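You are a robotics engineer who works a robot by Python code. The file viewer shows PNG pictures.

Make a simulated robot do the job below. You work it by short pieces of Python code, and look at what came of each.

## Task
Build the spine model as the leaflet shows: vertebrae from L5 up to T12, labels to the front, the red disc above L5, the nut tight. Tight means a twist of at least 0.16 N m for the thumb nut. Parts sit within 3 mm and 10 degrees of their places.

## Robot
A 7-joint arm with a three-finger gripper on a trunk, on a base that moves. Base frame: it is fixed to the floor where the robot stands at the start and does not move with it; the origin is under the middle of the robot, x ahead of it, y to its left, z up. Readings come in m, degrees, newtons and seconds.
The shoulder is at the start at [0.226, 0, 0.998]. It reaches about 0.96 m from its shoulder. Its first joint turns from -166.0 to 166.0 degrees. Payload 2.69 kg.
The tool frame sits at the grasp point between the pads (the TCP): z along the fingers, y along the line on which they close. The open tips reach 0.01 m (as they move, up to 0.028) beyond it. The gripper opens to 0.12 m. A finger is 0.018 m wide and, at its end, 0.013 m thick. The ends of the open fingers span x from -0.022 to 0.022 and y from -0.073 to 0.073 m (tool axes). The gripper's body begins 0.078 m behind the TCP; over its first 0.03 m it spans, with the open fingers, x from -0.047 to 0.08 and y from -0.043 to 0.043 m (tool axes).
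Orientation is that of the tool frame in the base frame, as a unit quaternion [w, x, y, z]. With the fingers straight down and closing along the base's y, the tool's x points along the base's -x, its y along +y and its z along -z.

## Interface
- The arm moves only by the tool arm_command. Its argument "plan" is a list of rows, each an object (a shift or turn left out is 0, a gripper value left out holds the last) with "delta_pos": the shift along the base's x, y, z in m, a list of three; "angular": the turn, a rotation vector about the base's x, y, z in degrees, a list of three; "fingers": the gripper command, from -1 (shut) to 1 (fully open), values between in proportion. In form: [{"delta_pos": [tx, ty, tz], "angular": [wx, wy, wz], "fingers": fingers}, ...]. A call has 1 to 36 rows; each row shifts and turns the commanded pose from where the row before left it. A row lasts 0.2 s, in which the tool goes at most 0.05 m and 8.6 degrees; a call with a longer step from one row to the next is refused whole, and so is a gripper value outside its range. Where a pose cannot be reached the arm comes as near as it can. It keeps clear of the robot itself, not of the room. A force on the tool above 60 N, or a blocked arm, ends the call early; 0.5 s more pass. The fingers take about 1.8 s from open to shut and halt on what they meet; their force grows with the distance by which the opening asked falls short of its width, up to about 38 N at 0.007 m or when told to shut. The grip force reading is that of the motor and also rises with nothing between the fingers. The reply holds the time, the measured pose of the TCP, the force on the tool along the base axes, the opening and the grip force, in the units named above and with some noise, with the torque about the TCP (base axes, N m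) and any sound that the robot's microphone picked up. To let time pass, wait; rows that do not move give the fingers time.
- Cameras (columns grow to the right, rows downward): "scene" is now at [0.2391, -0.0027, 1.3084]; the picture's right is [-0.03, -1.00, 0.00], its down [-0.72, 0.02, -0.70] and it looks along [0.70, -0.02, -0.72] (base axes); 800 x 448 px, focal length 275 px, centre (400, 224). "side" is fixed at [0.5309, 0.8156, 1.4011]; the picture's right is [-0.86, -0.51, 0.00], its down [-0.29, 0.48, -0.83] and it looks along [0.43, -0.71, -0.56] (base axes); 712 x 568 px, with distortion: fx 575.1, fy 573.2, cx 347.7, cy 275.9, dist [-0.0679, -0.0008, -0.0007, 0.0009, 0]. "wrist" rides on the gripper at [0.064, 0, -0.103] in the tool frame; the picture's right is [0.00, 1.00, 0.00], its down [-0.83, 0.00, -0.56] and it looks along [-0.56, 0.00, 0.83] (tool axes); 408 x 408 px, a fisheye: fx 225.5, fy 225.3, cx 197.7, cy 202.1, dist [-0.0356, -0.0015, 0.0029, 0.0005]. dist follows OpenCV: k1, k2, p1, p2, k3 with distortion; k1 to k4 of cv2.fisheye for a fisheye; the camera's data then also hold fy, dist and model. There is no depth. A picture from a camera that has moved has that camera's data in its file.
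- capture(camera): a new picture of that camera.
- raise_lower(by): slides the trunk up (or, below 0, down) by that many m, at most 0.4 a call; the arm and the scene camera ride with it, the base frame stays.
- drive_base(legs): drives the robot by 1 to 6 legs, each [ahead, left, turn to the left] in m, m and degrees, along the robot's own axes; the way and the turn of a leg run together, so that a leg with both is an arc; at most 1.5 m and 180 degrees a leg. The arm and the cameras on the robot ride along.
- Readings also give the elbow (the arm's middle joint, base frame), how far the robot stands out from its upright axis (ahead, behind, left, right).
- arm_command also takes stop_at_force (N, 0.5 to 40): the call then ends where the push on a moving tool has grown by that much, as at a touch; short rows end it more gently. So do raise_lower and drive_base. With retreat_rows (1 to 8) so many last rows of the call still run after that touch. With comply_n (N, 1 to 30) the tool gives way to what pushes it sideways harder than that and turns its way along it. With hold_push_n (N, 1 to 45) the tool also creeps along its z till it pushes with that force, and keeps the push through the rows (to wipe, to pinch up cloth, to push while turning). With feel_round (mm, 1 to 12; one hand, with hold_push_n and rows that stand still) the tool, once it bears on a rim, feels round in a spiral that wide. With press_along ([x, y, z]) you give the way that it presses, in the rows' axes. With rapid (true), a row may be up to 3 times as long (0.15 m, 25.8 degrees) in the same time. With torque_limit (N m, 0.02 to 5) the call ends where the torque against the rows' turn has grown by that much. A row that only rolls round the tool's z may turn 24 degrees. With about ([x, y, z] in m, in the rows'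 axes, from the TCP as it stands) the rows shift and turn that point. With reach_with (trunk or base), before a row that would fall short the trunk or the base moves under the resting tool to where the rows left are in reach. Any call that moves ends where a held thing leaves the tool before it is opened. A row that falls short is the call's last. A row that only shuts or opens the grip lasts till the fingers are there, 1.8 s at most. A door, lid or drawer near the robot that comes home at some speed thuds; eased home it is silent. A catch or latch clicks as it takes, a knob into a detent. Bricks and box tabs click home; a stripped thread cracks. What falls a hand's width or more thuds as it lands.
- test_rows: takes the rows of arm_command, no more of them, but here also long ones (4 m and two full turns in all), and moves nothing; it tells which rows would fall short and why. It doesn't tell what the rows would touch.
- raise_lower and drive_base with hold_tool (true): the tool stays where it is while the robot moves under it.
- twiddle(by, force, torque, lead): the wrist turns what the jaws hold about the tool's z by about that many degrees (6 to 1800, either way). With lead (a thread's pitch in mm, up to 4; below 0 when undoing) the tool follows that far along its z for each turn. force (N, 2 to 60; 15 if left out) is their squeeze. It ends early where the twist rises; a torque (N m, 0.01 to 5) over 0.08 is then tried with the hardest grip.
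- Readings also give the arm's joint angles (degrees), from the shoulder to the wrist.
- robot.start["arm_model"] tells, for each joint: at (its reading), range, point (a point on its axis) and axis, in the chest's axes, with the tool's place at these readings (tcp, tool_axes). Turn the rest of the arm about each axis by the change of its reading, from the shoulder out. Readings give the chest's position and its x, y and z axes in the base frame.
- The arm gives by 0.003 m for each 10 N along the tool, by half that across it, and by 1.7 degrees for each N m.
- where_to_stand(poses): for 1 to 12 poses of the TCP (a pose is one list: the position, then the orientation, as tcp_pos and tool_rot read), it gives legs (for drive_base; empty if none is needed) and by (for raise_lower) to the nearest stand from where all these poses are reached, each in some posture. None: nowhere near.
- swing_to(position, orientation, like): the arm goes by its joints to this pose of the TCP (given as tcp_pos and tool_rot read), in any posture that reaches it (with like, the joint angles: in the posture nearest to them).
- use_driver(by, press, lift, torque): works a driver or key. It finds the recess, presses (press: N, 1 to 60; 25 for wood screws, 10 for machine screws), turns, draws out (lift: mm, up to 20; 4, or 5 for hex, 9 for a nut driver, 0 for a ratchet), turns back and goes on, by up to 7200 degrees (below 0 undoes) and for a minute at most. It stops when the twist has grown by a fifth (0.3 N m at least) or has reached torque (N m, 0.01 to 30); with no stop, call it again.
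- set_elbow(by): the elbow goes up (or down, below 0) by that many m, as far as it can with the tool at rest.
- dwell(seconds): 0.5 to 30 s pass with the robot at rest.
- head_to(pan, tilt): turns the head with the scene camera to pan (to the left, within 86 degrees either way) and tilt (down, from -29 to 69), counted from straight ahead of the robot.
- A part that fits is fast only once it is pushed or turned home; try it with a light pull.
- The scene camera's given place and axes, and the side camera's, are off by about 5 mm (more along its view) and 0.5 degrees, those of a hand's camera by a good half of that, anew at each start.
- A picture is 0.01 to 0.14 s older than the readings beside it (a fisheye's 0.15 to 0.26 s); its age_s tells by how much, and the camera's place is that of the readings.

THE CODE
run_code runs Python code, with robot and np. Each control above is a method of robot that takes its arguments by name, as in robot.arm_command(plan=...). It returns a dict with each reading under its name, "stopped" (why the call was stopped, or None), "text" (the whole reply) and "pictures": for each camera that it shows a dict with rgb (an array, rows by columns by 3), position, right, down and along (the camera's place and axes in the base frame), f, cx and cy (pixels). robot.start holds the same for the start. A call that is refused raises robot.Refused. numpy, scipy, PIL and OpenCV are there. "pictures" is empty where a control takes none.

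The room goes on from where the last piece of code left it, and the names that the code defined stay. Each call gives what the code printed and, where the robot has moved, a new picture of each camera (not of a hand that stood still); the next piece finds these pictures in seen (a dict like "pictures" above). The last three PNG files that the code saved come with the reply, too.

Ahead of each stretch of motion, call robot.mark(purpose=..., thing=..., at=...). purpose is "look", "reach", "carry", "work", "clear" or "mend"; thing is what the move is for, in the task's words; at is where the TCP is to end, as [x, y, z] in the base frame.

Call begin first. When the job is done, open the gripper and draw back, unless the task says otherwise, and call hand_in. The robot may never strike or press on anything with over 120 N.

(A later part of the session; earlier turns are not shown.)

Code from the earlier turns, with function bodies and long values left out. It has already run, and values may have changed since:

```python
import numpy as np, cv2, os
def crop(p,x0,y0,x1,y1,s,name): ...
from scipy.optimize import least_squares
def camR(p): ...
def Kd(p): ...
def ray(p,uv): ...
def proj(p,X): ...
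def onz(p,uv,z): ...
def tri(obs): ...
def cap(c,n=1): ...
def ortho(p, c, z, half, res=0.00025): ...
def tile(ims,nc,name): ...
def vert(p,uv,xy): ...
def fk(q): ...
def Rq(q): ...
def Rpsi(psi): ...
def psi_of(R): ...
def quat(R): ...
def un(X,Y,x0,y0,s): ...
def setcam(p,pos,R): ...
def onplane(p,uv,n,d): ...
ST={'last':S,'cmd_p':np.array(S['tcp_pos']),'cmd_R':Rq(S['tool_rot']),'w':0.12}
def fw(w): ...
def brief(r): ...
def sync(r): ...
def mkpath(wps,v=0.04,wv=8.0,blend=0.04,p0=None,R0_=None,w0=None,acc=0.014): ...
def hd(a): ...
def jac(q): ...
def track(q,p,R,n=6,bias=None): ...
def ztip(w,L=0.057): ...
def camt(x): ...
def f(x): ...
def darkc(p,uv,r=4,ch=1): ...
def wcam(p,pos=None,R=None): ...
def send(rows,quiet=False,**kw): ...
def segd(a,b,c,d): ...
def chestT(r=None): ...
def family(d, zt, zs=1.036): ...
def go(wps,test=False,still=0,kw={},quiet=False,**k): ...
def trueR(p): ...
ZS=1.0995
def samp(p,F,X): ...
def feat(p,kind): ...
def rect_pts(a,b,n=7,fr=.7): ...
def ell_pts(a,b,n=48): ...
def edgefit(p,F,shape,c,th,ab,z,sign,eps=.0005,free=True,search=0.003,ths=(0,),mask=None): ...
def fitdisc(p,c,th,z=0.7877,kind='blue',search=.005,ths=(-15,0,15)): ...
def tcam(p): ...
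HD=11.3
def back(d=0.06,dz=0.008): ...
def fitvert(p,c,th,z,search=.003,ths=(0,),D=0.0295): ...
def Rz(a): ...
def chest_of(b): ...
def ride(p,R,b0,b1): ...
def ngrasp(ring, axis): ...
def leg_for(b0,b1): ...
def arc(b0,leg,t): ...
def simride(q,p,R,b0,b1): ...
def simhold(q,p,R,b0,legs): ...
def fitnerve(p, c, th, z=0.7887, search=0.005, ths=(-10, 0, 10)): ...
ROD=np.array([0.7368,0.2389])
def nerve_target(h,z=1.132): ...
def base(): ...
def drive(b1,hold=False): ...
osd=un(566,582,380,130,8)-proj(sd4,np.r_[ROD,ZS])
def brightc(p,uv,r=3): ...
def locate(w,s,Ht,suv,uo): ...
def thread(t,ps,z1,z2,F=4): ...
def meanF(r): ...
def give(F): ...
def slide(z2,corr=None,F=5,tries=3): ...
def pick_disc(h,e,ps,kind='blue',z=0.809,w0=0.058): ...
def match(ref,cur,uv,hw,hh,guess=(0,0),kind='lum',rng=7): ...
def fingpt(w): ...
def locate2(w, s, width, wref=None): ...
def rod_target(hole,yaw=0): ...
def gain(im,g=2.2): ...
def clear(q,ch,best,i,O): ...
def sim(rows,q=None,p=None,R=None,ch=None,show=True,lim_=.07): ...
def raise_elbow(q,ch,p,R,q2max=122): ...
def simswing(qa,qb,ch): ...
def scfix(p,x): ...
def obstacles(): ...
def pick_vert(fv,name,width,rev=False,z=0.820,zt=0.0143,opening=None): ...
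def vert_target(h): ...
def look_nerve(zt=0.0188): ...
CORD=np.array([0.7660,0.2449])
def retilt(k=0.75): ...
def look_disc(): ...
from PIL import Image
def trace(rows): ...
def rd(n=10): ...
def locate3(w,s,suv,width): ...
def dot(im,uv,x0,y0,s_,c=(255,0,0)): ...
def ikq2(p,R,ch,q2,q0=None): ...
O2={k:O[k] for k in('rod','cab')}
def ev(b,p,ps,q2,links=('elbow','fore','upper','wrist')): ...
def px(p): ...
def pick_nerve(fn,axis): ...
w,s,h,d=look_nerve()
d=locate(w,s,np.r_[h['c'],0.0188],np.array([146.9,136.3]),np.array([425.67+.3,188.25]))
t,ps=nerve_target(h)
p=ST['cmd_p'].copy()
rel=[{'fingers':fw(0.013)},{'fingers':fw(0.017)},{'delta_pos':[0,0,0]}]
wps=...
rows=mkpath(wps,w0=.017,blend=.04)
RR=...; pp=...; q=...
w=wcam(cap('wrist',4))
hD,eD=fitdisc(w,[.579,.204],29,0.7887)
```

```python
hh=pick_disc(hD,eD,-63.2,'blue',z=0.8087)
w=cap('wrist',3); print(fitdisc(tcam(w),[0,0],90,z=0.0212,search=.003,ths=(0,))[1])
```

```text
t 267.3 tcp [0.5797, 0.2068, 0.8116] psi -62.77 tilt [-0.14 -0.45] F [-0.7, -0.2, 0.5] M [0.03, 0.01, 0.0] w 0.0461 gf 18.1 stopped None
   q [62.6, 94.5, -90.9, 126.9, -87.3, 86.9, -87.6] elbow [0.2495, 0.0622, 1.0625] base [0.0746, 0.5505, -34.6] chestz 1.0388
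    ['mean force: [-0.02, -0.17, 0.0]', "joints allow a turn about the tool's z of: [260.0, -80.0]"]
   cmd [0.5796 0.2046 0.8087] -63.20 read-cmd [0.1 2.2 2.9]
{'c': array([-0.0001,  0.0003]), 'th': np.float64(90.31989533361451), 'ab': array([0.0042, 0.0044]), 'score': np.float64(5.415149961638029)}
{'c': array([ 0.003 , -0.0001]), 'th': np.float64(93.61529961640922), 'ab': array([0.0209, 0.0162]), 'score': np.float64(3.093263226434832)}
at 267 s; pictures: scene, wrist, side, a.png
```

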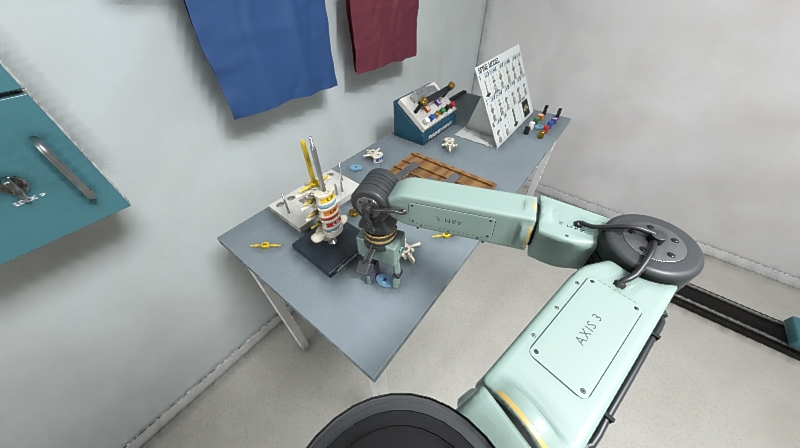

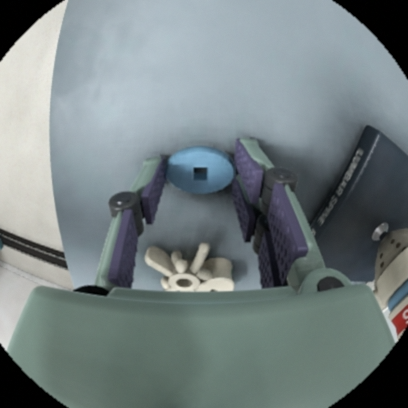

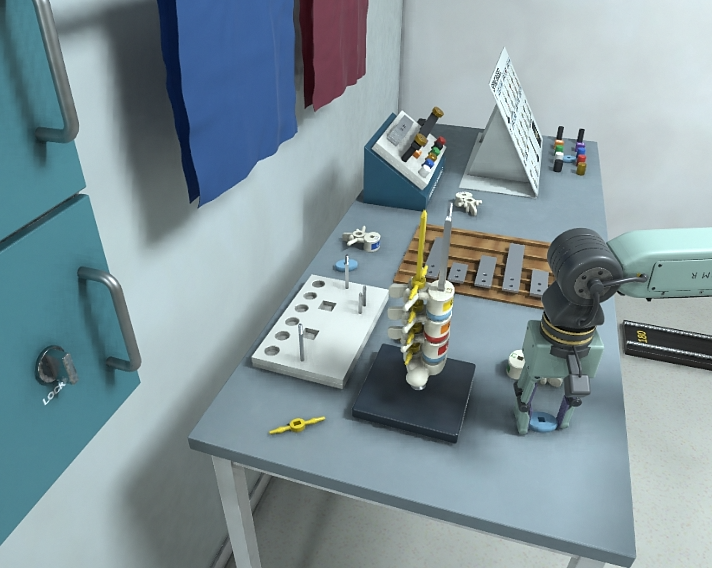

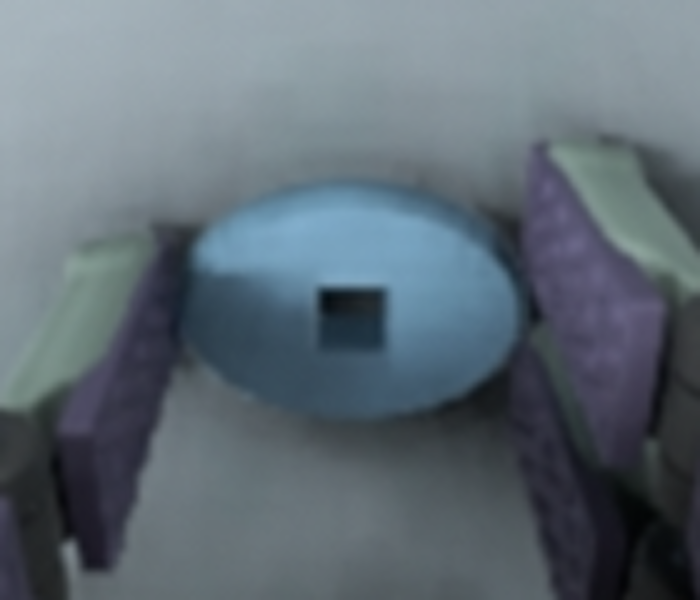

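```python
def rod_target(hole,yaw=0,rev=False):
    ps=HD+yaw-(180 if rev else 0); return np.r_[ROD,0]-Rpsi(ps)@np.r_[hole,0],ps
t,ps=rod_target(hh['c'],hh['th']-90,True); DHR=t-0.032*hd(HD); DHR[2]=1.140; p=ST['cmd_p'].copy()
wps=[(p+[0,0,.06],None,None),([0.64,0.218,1.12],ps+20,None),(DHR,ps,None)]
rows=mkpath(wps,blend=.05); sim(rows)
robot.mark(purpose='carry',thing='blue disc',at=[float(t[0]),float(t[1]),1.029])
r=go(wps,blend=.05,still=2)
w=wcam(cap('wrist',4)); s=cap('side',4)
hh,ee=fitdisc(tcam(w),[0,0],90,z=0.0212,search=.002,ths=(0,)); print(hh)
print(proj(w,np.r_[ROD,ZS]),proj(w,np.r_[CORD,1.084]),proj(s,ST['cmd_p']+ST['cmd_R']@np.r_[hh['c'],.0212])+osd)
crop(w,165,60,235,140,12,'a.png'); crop(s,420,160,510,230,12,'b.png')
```

```text
sim: q [ 39. 124. -74.  82. -57. 108.   7.] elbow [0.377  0.1509 1.2482] lim 0 {'palm-rod': (0.068, 8), 'fing-rod': (-0.002, 16)}
t 271.3 tcp [0.7061, 0.2354, 1.1425] psi -167.83 tilt [-0.56 -0.17] F [0.0, -0.2, -0.3] M [0.0, -0.02, 0.0] w 0.0461 gf 17.7 stopped None
   q [37.2, 121.9, -71.8, 81.5, -59.2, 110.4, 8.3] elbow [0.3864, 0.1505, 1.2388] base [0.0746, 0.5505, -34.6] chestz 1.0388
    ['mean force: [0.39, -0.31, -0.12]', "joints allow a turn about the tool's z of: [160.0, -180.0]"]
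   cmd [0.7055 0.2329 1.14  ] -168.38 read-cmd [0.6 2.5 2.5]
{'c': array([-0.0022,  0.0003]), 'th': np.float64(89.31629955044704), 'ab': array([0.0043, 0.002 ]), 'score': np.float64(6.8046697108126475)}
[200.1317 116.9635] [200.0076  72.6161] [481.7372 191.6228]
at 271 s; pictures: scene, wrist, side, a.png, b.png
```

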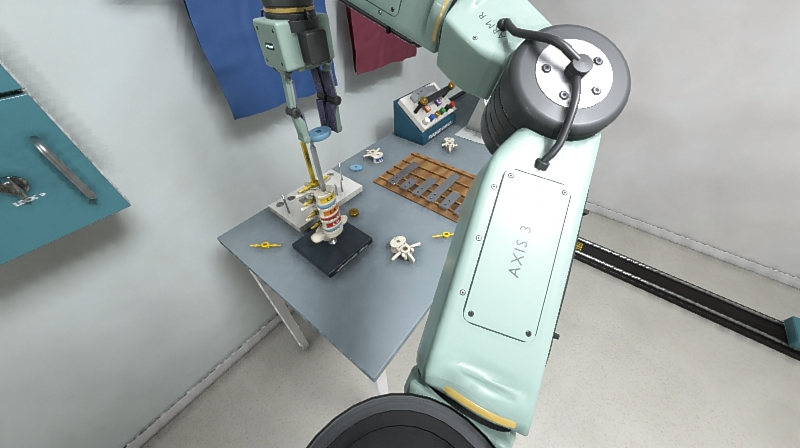

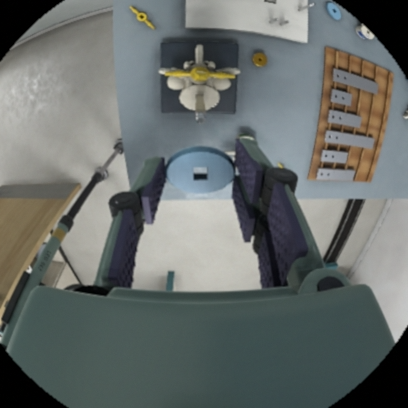

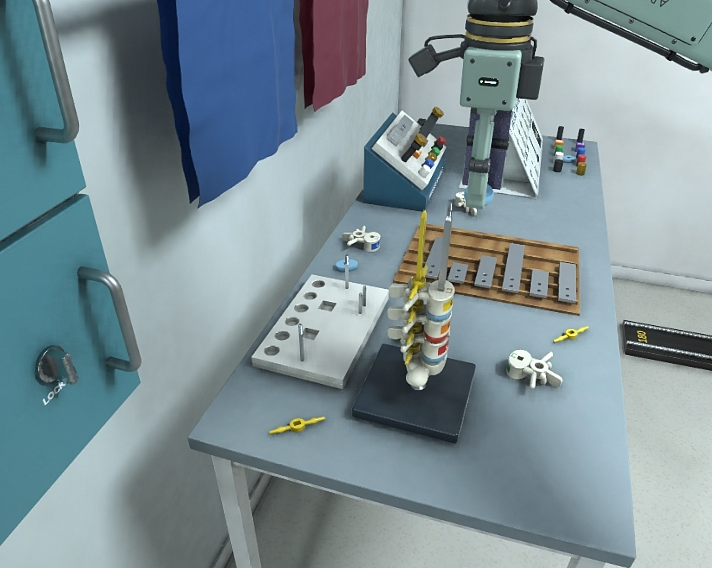

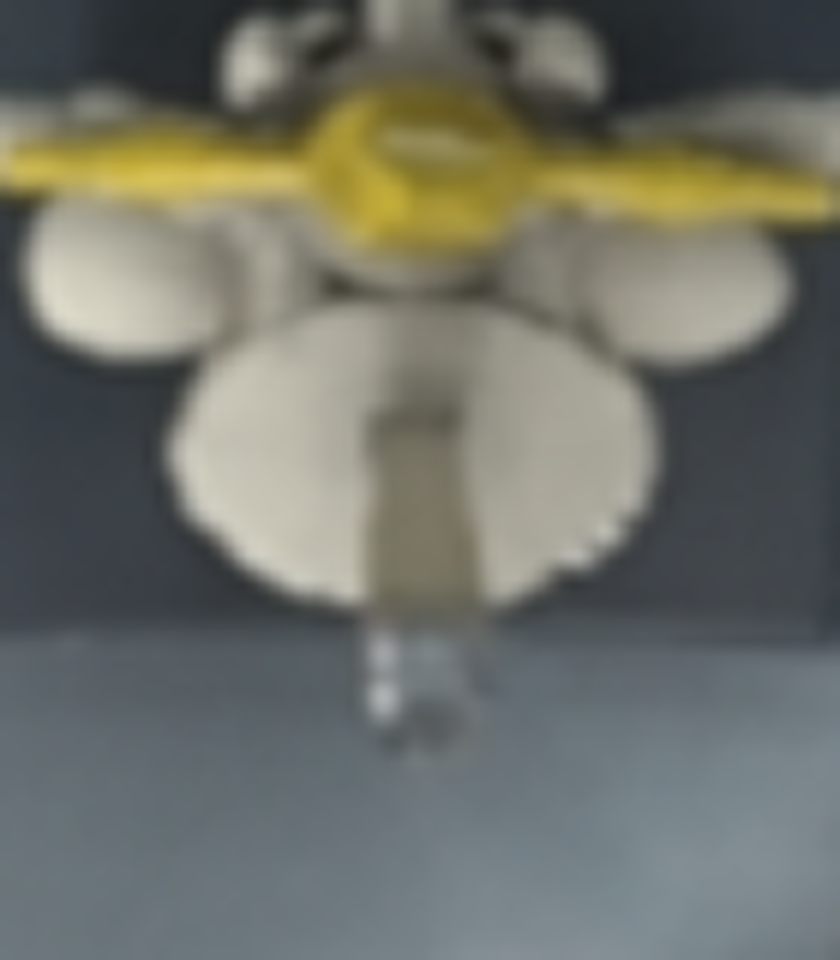

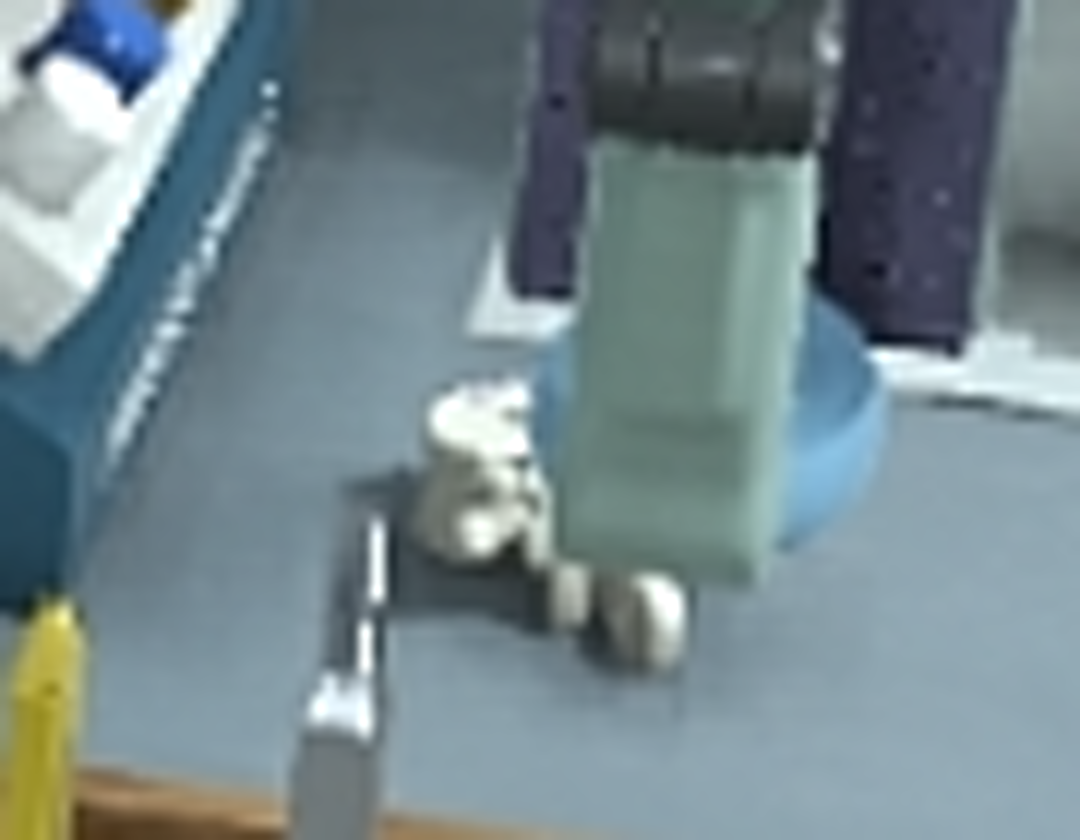

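```python
hc=np.array([-0.0001,0.0003])
def overlay_rod(w,d,x0,y0,n,sc_,lo=60,g=2.5,name='a.png'):
    im=cv2.resize(np.clip((w['rgbf'][y0:y0+n,x0:x0+n]-lo)*g,0,255).astype(np.uint8),None,fx=sc_,fy=sc_,interpolation=cv2.INTER_CUBIC)
    for a_ in np.arange(0,360,15): dot(im,proj(w,np.r_[ROD,ZS]+.0025*hd(a_)-d),x0,y0,sc_)
    for z_ in (ZS-.02,):
        for k in range(4):
            for u in np.linspace(0,1,8): dot(im,proj(w,np.r_[ROD,z_]+.004*2**.5*((1-u)*hd(HD+45+90*k)+u*hd(HD+135+90*k))-d),x0,y0,sc_,(0,255,0))
    dot(im,proj(w,np.r_[CORD,1.084]-d),x0,y0,sc_,(0,0,255))
    Image.fromarray(im).save(name)
def locate_u(w,s,Ht,suv,u_obs,zprior=(0,.002)):
    def f(d): return np.r_[(proj(w,np.r_[ROD,ZS]-d)-suv)/.4,(proj(s,w['tp']+w['tR']@Ht+d)[0]+osd[0]-u_obs)/.4,(d[2]-zprior[0])/zprior[1]]
    o=least_squares(f,np.zeros(3)); print('offset mm',o.x*1000,'res',o.fun[:3]*.4); return o.x
d=locate_u(w,s,np.r_[hc,.0255],np.array([200.0,119.0]),478.4)
overlay_rod(w,d,168,62,66,14)
im=cv2.resize(s['rgb'][170:220,450:505],None,fx=18,fy=18,interpolation=cv2.INTER_CUBIC)
for a_ in np.radians(np.arange(0,360,8)):
    for z_ in(.0212,.0297): dot(im,proj(s,w['tp']+d+w['tR']@[hc[0]+.0165*np.cos(a_),hc[1]+.0225*np.sin(a_),z_])+osd,450,170,18)
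Image.fromarray(im).save('b.png')
```

```text
offset mm [ 1.2779  0.1689 -0.2942] res [-0.0107 -0.0781 -0.1285]
at 271 s; pictures: a.png, b.png
```

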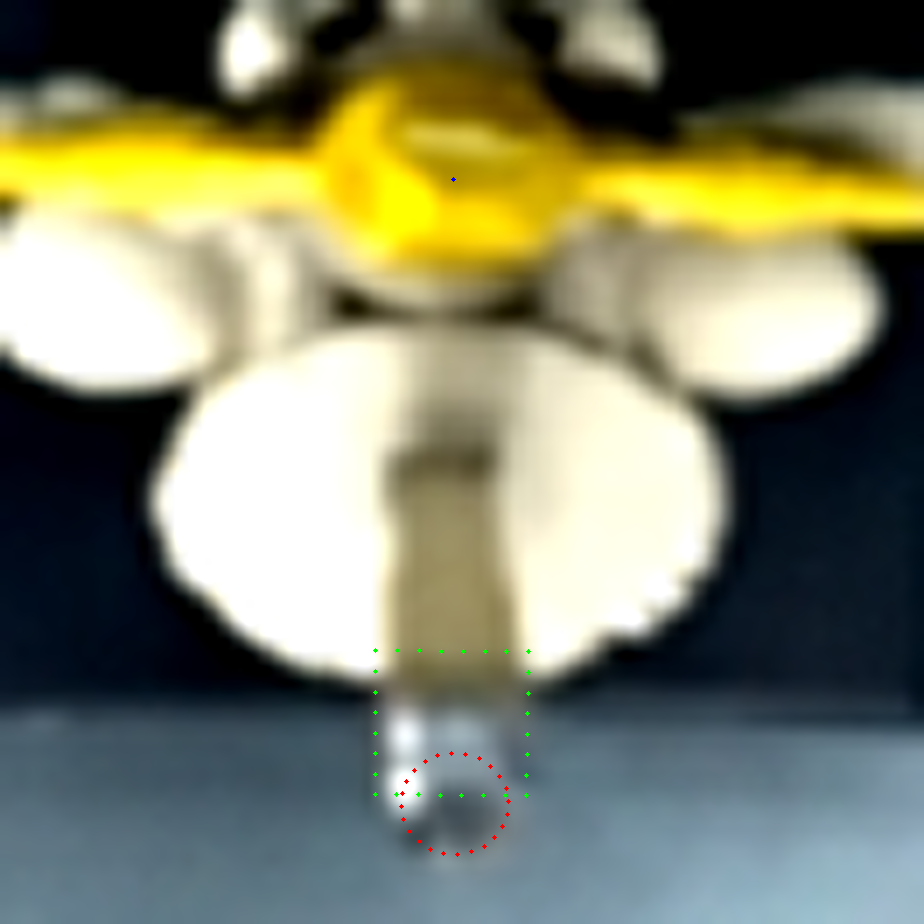

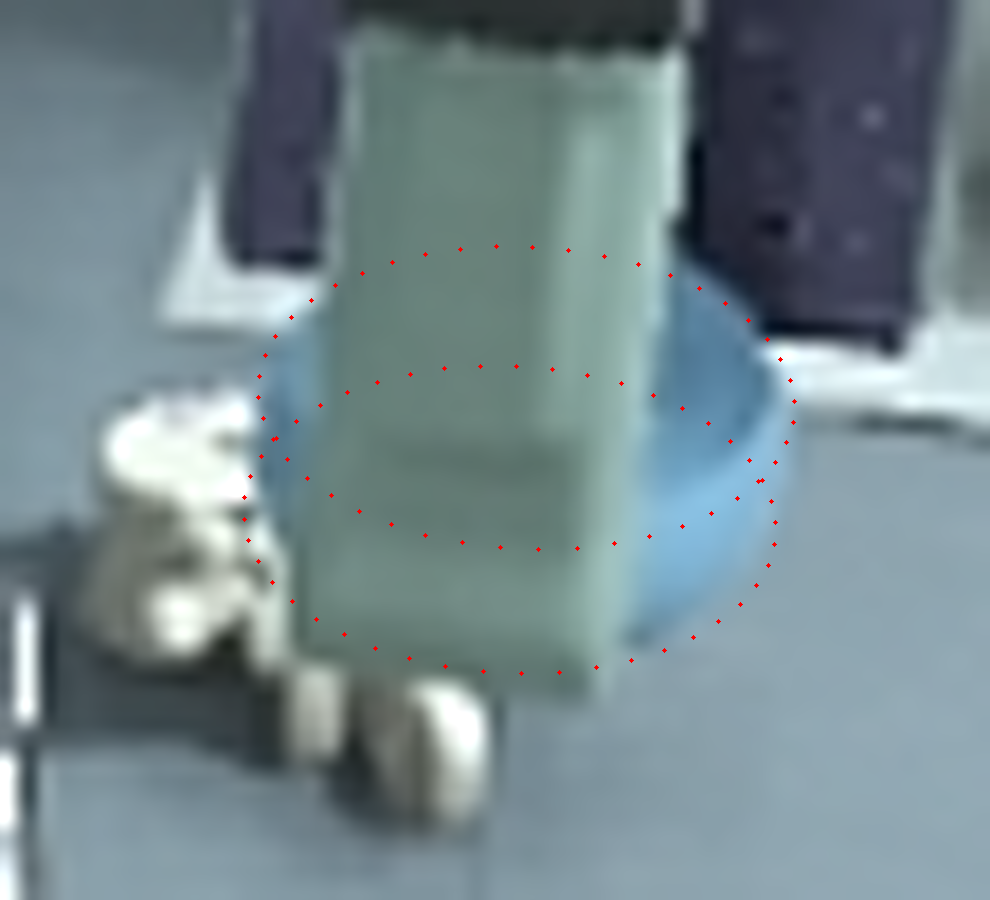

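```python
ST['cmd_p']=ST['cmd_p']+d; t,ps=rod_target(hc,0.0,True); print(t,ps)
robot.mark(purpose='carry',thing='blue disc',at=[float(t[0]),float(t[1]),1.029])
r=thread(t,ps,ZS+0.0297+.008,1.029,F=4.5)
crop(cap('side',2),380,150,500,330,5,'a.png')
```

```text
[0.7368 0.2392 0.    ] -168.7
t 277.5 tcp [0.7369, 0.2407, 1.0324] psi -168.41 tilt [-0.44 -0.16] F [0.2, -0.6, -0.3] M [-0.01, 0.0, -0.02] w 0.0461 gf 17.9 stopped None
   q [35.6, 114.1, -79.3, 89.8, -65.4, 100.3, 12.4] elbow [0.4046, 0.1262, 1.1918] base [0.0746, 0.5505, -34.6] chestz 1.0388
    ['mean force: [0.44, -0.31, -0.15]', "joints allow a turn about the tool's z of: [160.0, -190.0]"]
   cmd [0.7368 0.2392 1.029 ] -168.70 read-cmd [0.1 1.5 3.4]
at 278 s; pictures: scene, wrist, side, a.png
```

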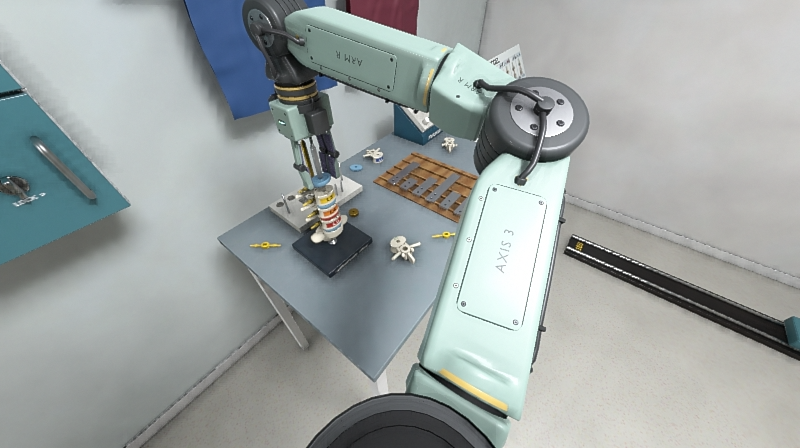

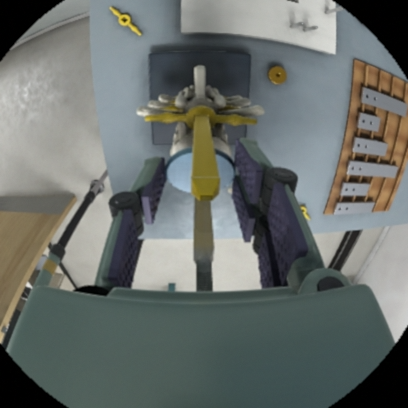

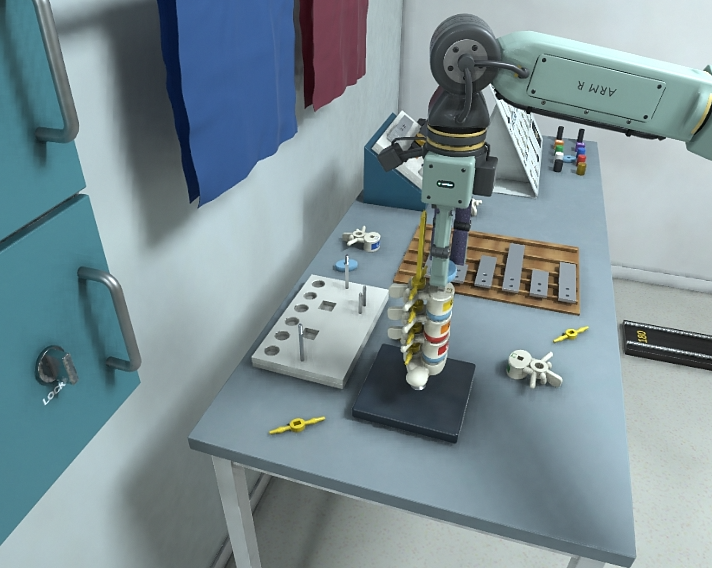

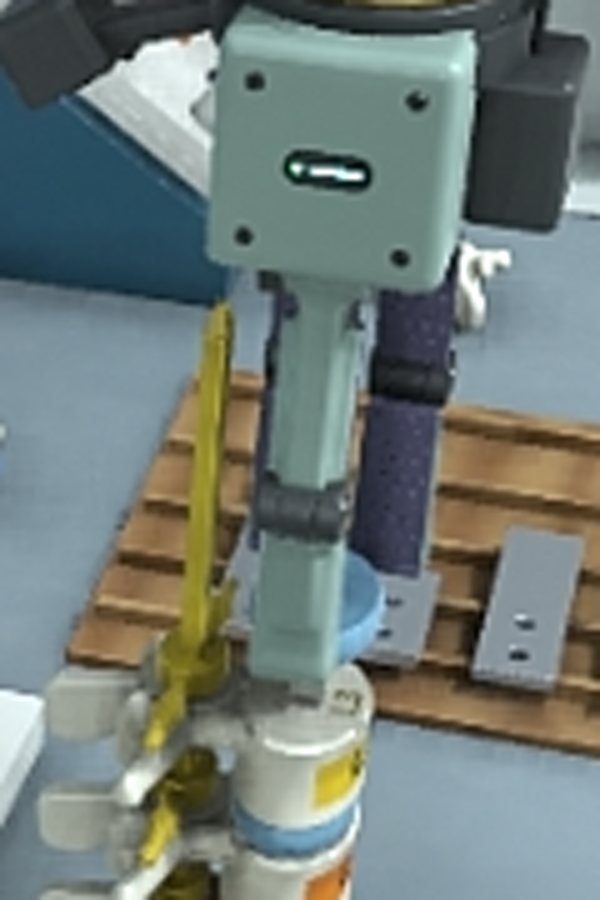

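```python
p=ST['cmd_p'].copy()
wps=[(back(.065,.008),None,None),([0.642,0.13,1.0],(110,),0.06),([0.642,0.114,0.88],-4,0.06)]
rows=mkpath(wps,w0=.058,blend=.02); sim(rows)
robot.mark(purpose='clear',thing='blue disc',at=[float(x) for x in back(.065,.008)])
r=send([{'fingers':fw(0.051)},{'fingers':fw(0.058)},{'delta_pos':[0,0,0]}])
crop(cap('side',2),380,230,480,370,6,'b.png')
robot.mark(purpose='reach',thing='vertebra L2',at=[0.642,0.114,0.82])
r=go(wps,blend=.02,still=1)
w=wcam(cap('wrist',4)); fv=fitvert(w,[0.642,0.114],176,0.8057,search=.004,D=.03); print(fv)
Image.fromarray(ortho(w,fv['c']+0.015*hd(fv['th'])[:2],0.8057,.06,res=.00015)).save('a.png'); crop(cap('side',3),380,230,480,370,6,'c.png')
```

```text
sim: q [  55.   86.  -76.  105.  -90.  105. -162.] elbow [0.2962 0.0622 1.0228] lim 4 {'wrist-rod': (0.009, 0), 'palm-rod': (-0.023, 0), 'fing-rod': (-0.039, 0), 'cam-rod': (0.017, 4)}
t 278.7 tcp [0.7369, 0.2407, 1.0324] psi -168.41 tilt [-0.44 -0.16] F [-0.1, 0.8, 0.0] M [-0.01, 0.01, -0.02] w 0.058 gf 0.0 stopped None
   q [35.6, 114.1, -79.3, 89.8, -65.4, 100.3, 12.4] elbow [0.4046, 0.1262, 1.1918] base [0.0746, 0.5505, -34.6] chestz 1.0388
    ['mean force: [-0.04, -0.03, 0.2]', "joints allow a turn about the tool's z of: [160.0, -190.0]"]
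   cmd [0.7368 0.2392 1.029 ] -168.70 read-cmd [0.1 1.5 3.4]
t 283.9 tcp [0.6416, 0.1158, 0.8834] psi -3.44 tilt [ 0.45 -0.36] F [-0.6, 0.8, -0.1] M [0.02, 0.0, 0.01] w 0.0589 gf 0.0 stopped None
   q [57.2, 95.3, -82.4, 105.4, -83.3, 95.5, -162.4] elbow [0.2827, 0.0616, 1.0744] base [0.0746, 0.5505, -34.6] chestz 1.0388
    ["joints allow a turn about the tool's z of: [340.0, -10.0]"]
   cmd [0.642 0.114 0.88 ] -4.00 read-cmd [-0.4  1.8  3.4]
{'c': array([0.6406, 0.1133]), 'o': array([0.6114, 0.115 ]), 'th': np.float64(176.7300397077592), 'ths': np.float64(176.45687269075756), 'D': np.float64(0.029301642088500467), 'ab': array([0.0043, 0.0042]), 'r': array([0.0066, 0.0064]), 'sc': (np.float64(4.888034878041919), np.float64(6.337694217710251))}
at 284 s; pictures: scene, wrist, side, b.png, a.png, c.png
```

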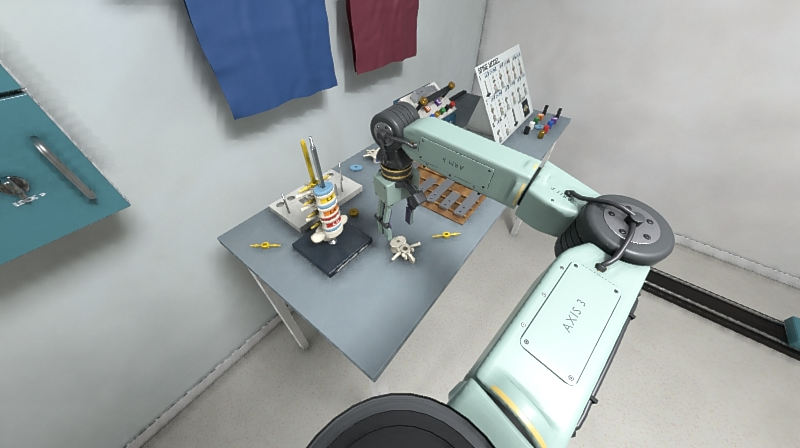

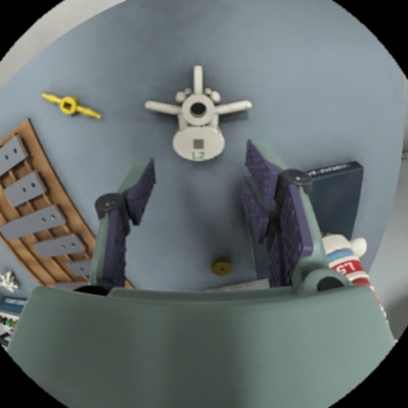

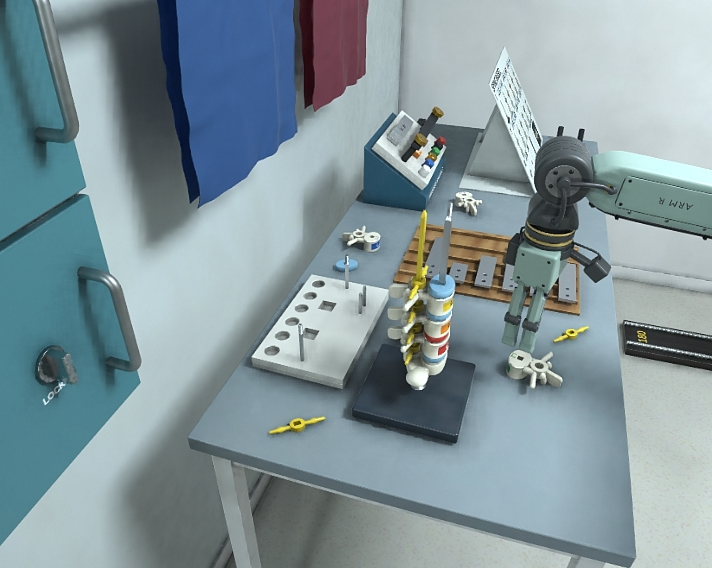

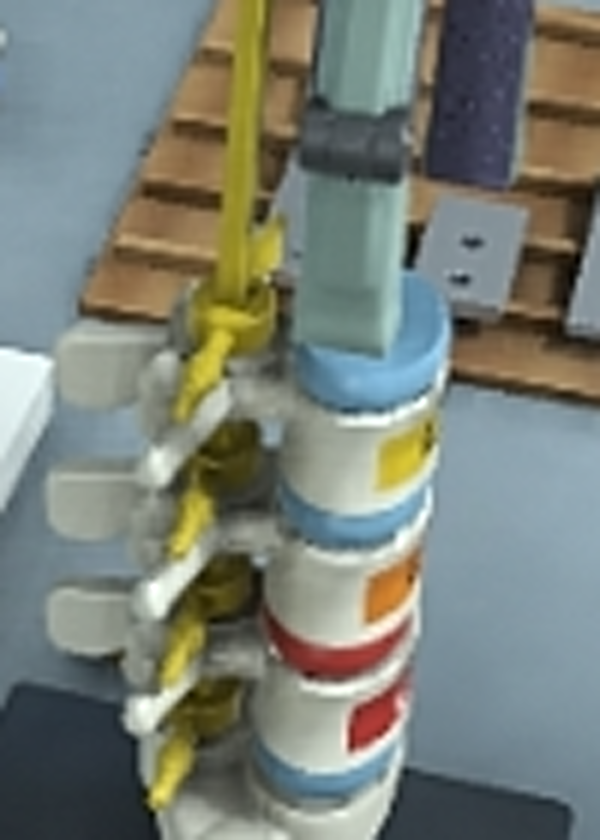

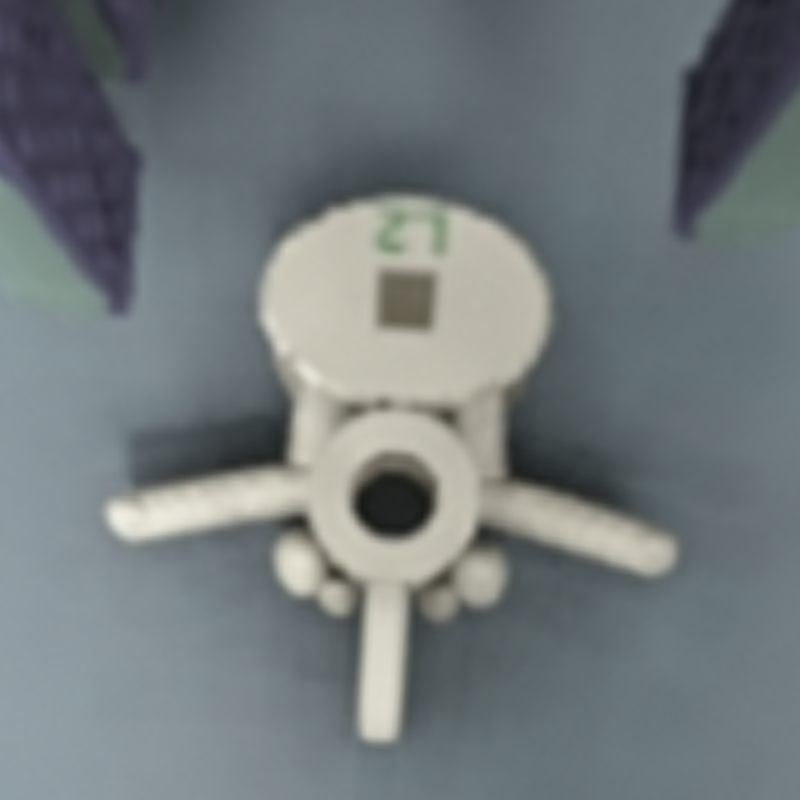

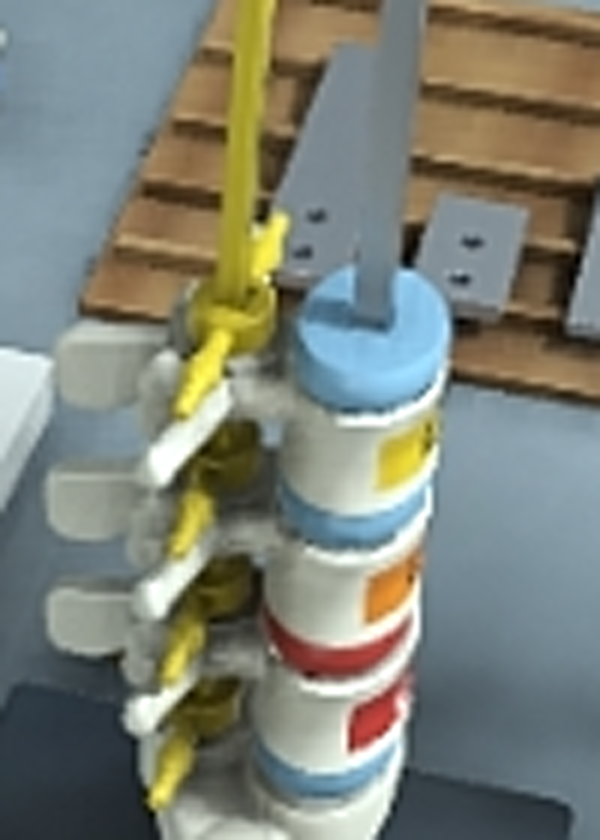

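```python
fv=fitvert(w,[0.642,0.114],176,0.802,search=.004,D=.03); print(fv)
h,w=pick_vert(fv,'L2',0.045,rev=True,z=0.8195,zt=0.0175)
```

```text
{'c': array([0.6419, 0.1133]), 'o': array([0.6121, 0.115 ]), 'th': np.float64(176.7346620609258), 'ths': np.float64(176.45852491812292), 'D': np.float64(0.029903696245109242), 'ab': array([0.0044, 0.0043]), 'r': array([0.0067, 0.0065]), 'sc': (np.float64(4.831521024901259), np.float64(6.2681695532875175))}
t 286.4 tcp [0.6414, 0.1147, 0.8246] psi -2.98 tilt [ 0.22 -0.23] F [0.3, 0.5, 0.6] M [-0.01, -0.02, 0.01] w 0.0446 gf 18.6 stopped None
   q [57.3, 91.2, -88.0, 106.2, -88.6, 91.3, -162.7] elbow [0.2836, 0.0577, 1.0492] base [0.0746, 0.5505, -34.6] chestz 1.0388
    ['mean force: [-0.18, 0.14, -0.09]', "joints allow a turn about the tool's z of: [330.0, 0.0]"]
   cmd [0.6419 0.1133 0.8195] -3.27 read-cmd [-0.5  1.4  5.1]
{'c': array([0.0007, 0.0004]), 'o': array([0.0303, 0.0003]), 'th': np.float64(-0.04289300808124571), 'ths': np.float64(-0.6458364824568955), 'D': np.float64(0.029606477500889294), 'ab': array([0.0045, 0.0044]), 'r': array([0.0067, 0.0068]), 'sc': (np.float64(3.998412611630043), np.float64(6.946100873163954))}
at 286 s; pictures: scene, wrist, side, a.png
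```

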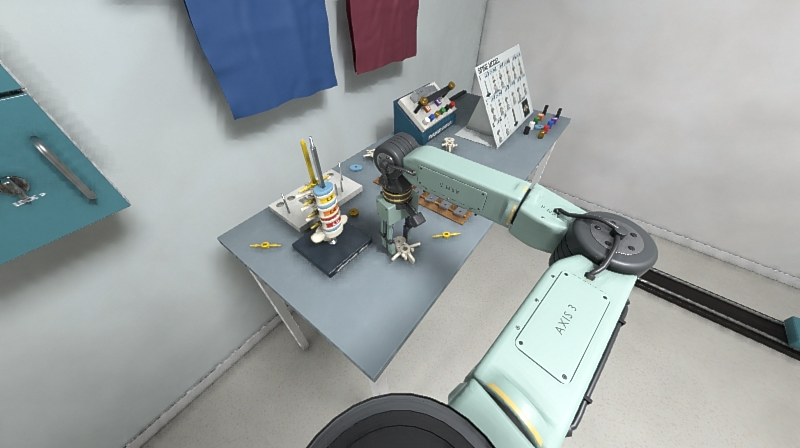

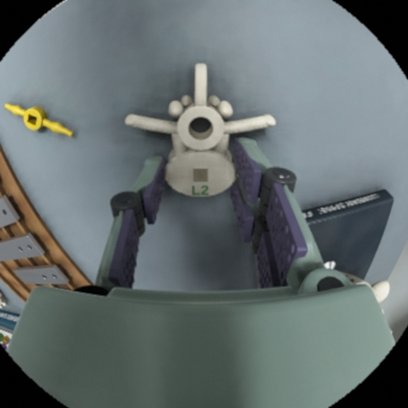

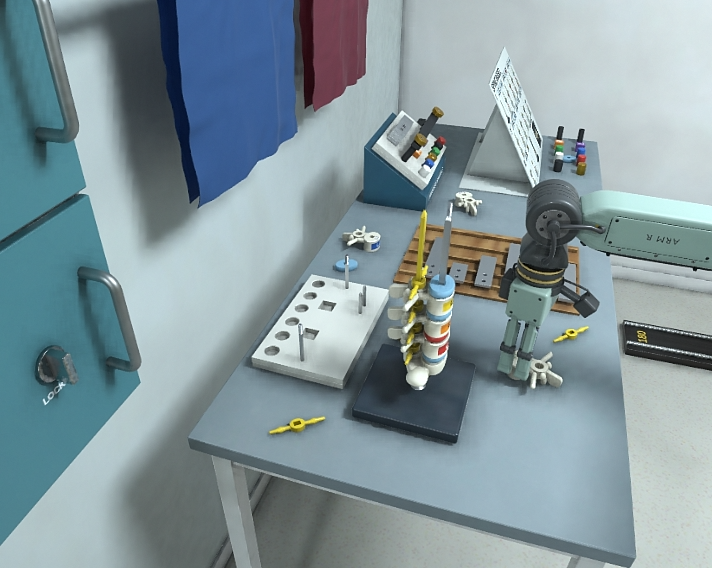

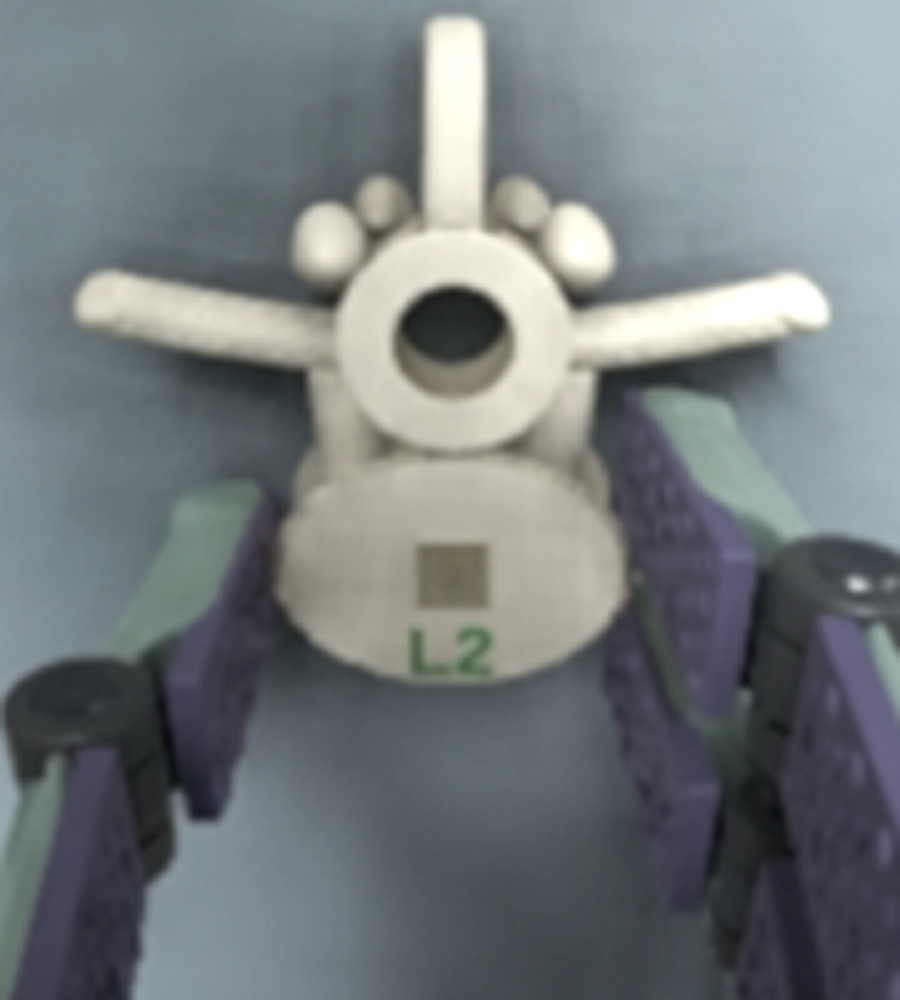

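```python
h=fitvert(tcam(w),[0,0],0,0.019); print(h)
t,ps=vert_target(h); print(t,ps); VH=t+0.055*hd(HD-90)-0.008*hd(HD); VH[2]=1.151; p=ST['cmd_p'].copy()
wps=[(p+[0,0,.06],None,None),([0.675,0.125,1.13],(-135,),None),(VH,ps,None)]
rows=mkpath(wps,blend=.04); sim(rows)
robot.mark(purpose='carry',thing='vertebra L2',at=[float(t[0]),float(t[1]),1.03])
r=go(wps,blend=.04,still=2)
w=wcam(cap('wrist',4)); s=cap('side',4)
h=fitvert(tcam(w),[0,0],0,0.019); print(h)
uv=proj(w,np.r_[ROD,ZS]); H=ST['cmd_p']+ST['cmd_R']@np.r_[h['o'],0.019]; us=proj(s,H)+osd; print(uv,us)
overlay_rod(w,np.zeros(3),int(uv[0])-20,int(uv[1])-25,50,18)
crop(s,int(us[0])-30,int(us[1])-20,int(us[0])+50,int(us[1])+40,12,'b.png')
```

```text
{'c': array([-0.0001,  0.0004]), 'o': array([0.0299, 0.0003]), 'th': np.float64(-0.043131270798163555), 'ths': np.float64(-0.6467293955871315), 'D': np.float64(0.02996895447349413), 'ab': array([0.0045, 0.0044]), 'r': array([0.0068, 0.0069]), 'sc': (np.float64(3.9735791131632245), np.float64(6.907198516299064))}
[0.7368 0.2393 0.    ] -168.74313127079816
sim: q [ 32. 124. -80.  67. -61. 110.  -2.] elbow [0.4074 0.1636 1.2452] lim 0 {'fing-rod': (0.022, 23)}
t 291.8 tcp [0.7391, 0.1858, 1.155] psi -168.41 tilt [-0.13  0.1 ] F [-0.1, 0.5, -1.0] M [0.01, -0.04, 0.01] w 0.0446 gf 18.2 stopped None
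   q [32.0, 123.9, -79.4, 66.7, -60.8, 111.2, -2.7] elbow [0.4096, 0.1681, 1.2465] base [0.0746, 0.5505, -34.6] chestz 1.0386
    ['mean force: [0.6, -0.02, -0.09]', "joints allow a turn about the tool's z of: [170.0, -170.0]"]
   cmd [0.7398 0.1838 1.151 ] -168.74 read-cmd [-0.7  2.   4. ]
{'c': array([-0.0001,  0.0004]), 'o': array([0.0297, 0.0003]), 'th': np.float64(-0.20088825307026975), 'ths': np.float64(-0.055487267352475715), 'D': np.float64(0.0298293407963947), 'ab': array([0.0044, 0.0043]), 'r': array([0.0069, 0.0069]), 'sc': (np.float64(7.052346830792873), np.float64(6.522468066433855))}
[127.3216 147.4085] [443.8266 156.6096]
at 292 s; pictures: scene, wrist, side, a.png, b.png
```

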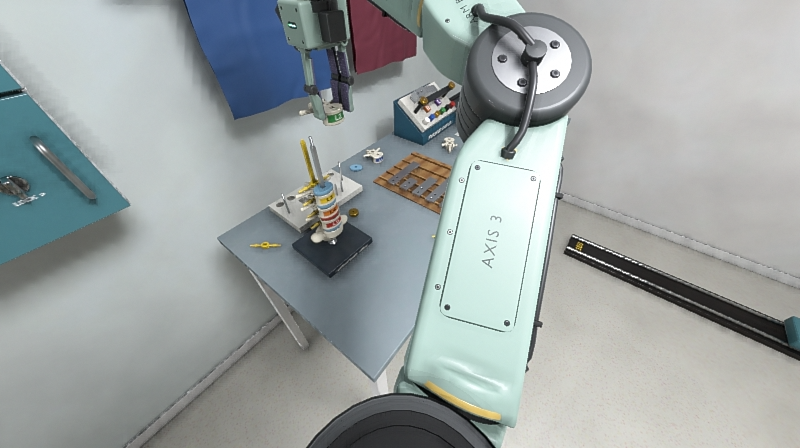

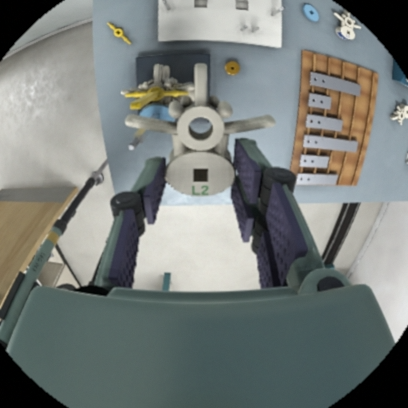

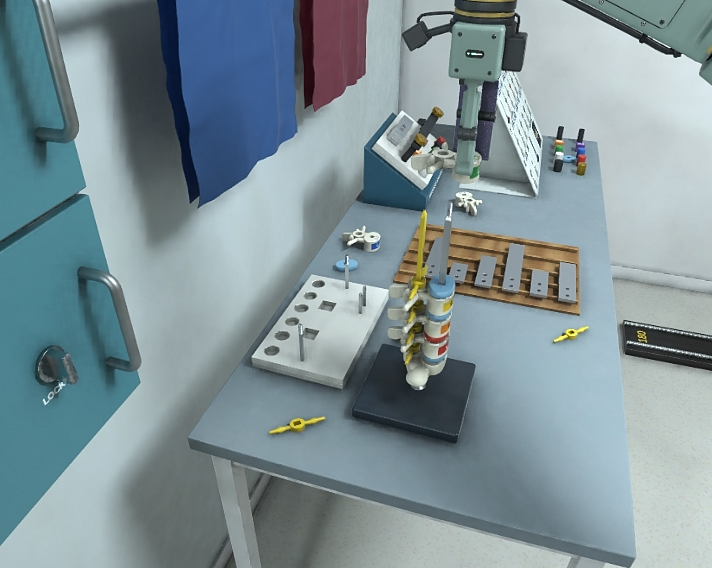

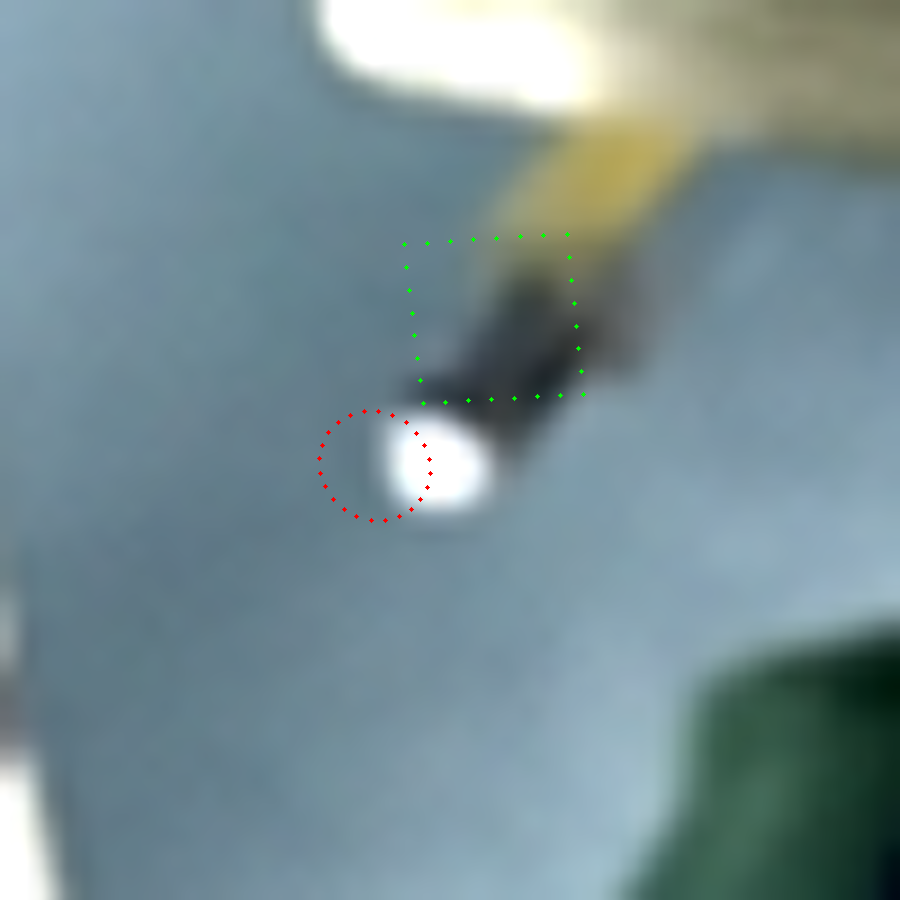

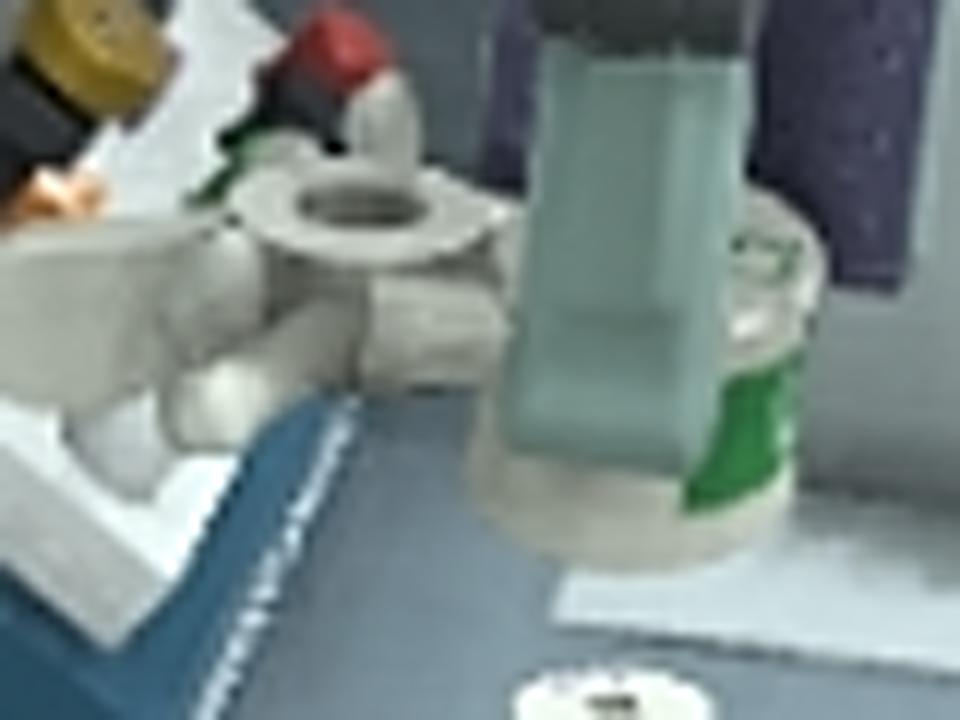

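```python
suv=brightc(w,np.array([130.9,147.2]),4); print(suv)
d=locate(w,s,np.r_[h['o'],0.019],suv,np.array([442.7,152.5]))
print(vert_target(h))
```

```text
[130.7138 147.4069]
offset mm [1.7067 1.3326 5.3594] res [-0.0514 -0.1411 -0.2163  0.0484]
(array([0.7368, 0.2393, 0.    ]), np.float64(-168.90088825307026))
at 292 s; pictures: none, as the robot has not moved
```

```python
Ft=np.array([0,-0.036,0.027])
X0=np.array([0.7055,0.2329,1.14])+np.array([1.2779,0.1689,-0.2942])/1000+Rpsi(-168.38)@Ft
X1=w['tp']+w['tR']@(Ft+[0,.00075,0])
print('pred shift',proj(s,X1)-proj(s,X0),'with d',proj(s,X1+d)-proj(s,X0),'obs',np.array([462.1,174.1])-[473.7,207.5])
im=cv2.resize(s['rgb'][140:195,425:490],None,fx=16,fy=16,interpolation=cv2.INTER_CUBIC)
for a_ in np.radians(np.arange(0,360,8)):
    for z_ in(.019,.045): dot(im,proj(s,w['tp']+d+w['tR']@[h['c'][0]+.0158*np.cos(a_),h['c'][1]+.0223*np.sin(a_),z_])+osd,425,140,16)
    dot(im,proj(s,w['tp']+d+w['tR']@[h['o'][0]+.0068*np.cos(a_),h['o'][1]+.0068*np.sin(a_),.019])+osd,425,140,16)
Image.fromarray(im).save('b.png')
print(proj(s,np.r_[ROD,ZS])+osd,proj(s,np.r_[CORD,1.084])+osd)
im=cv2.resize(s['rgb'][190:230,410:465],None,fx=16,fy=16,interpolation=cv2.INTER_CUBIC)
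dot(im,proj(s,np.r_[ROD,ZS])+osd,410,190,16);dot(im,proj(s,np.r_[CORD,1.084])+osd,410,190,16);Image.fromarray(im).save('a.png')
```

```text
pred shift [-10.8296 -32.4283] with d [-12.1455 -36.5905] obs [-11.6 -33.4]
[450.3125 202.3125] [424.2701 210.2191]
at 292 s; pictures: b.png, a.png
```

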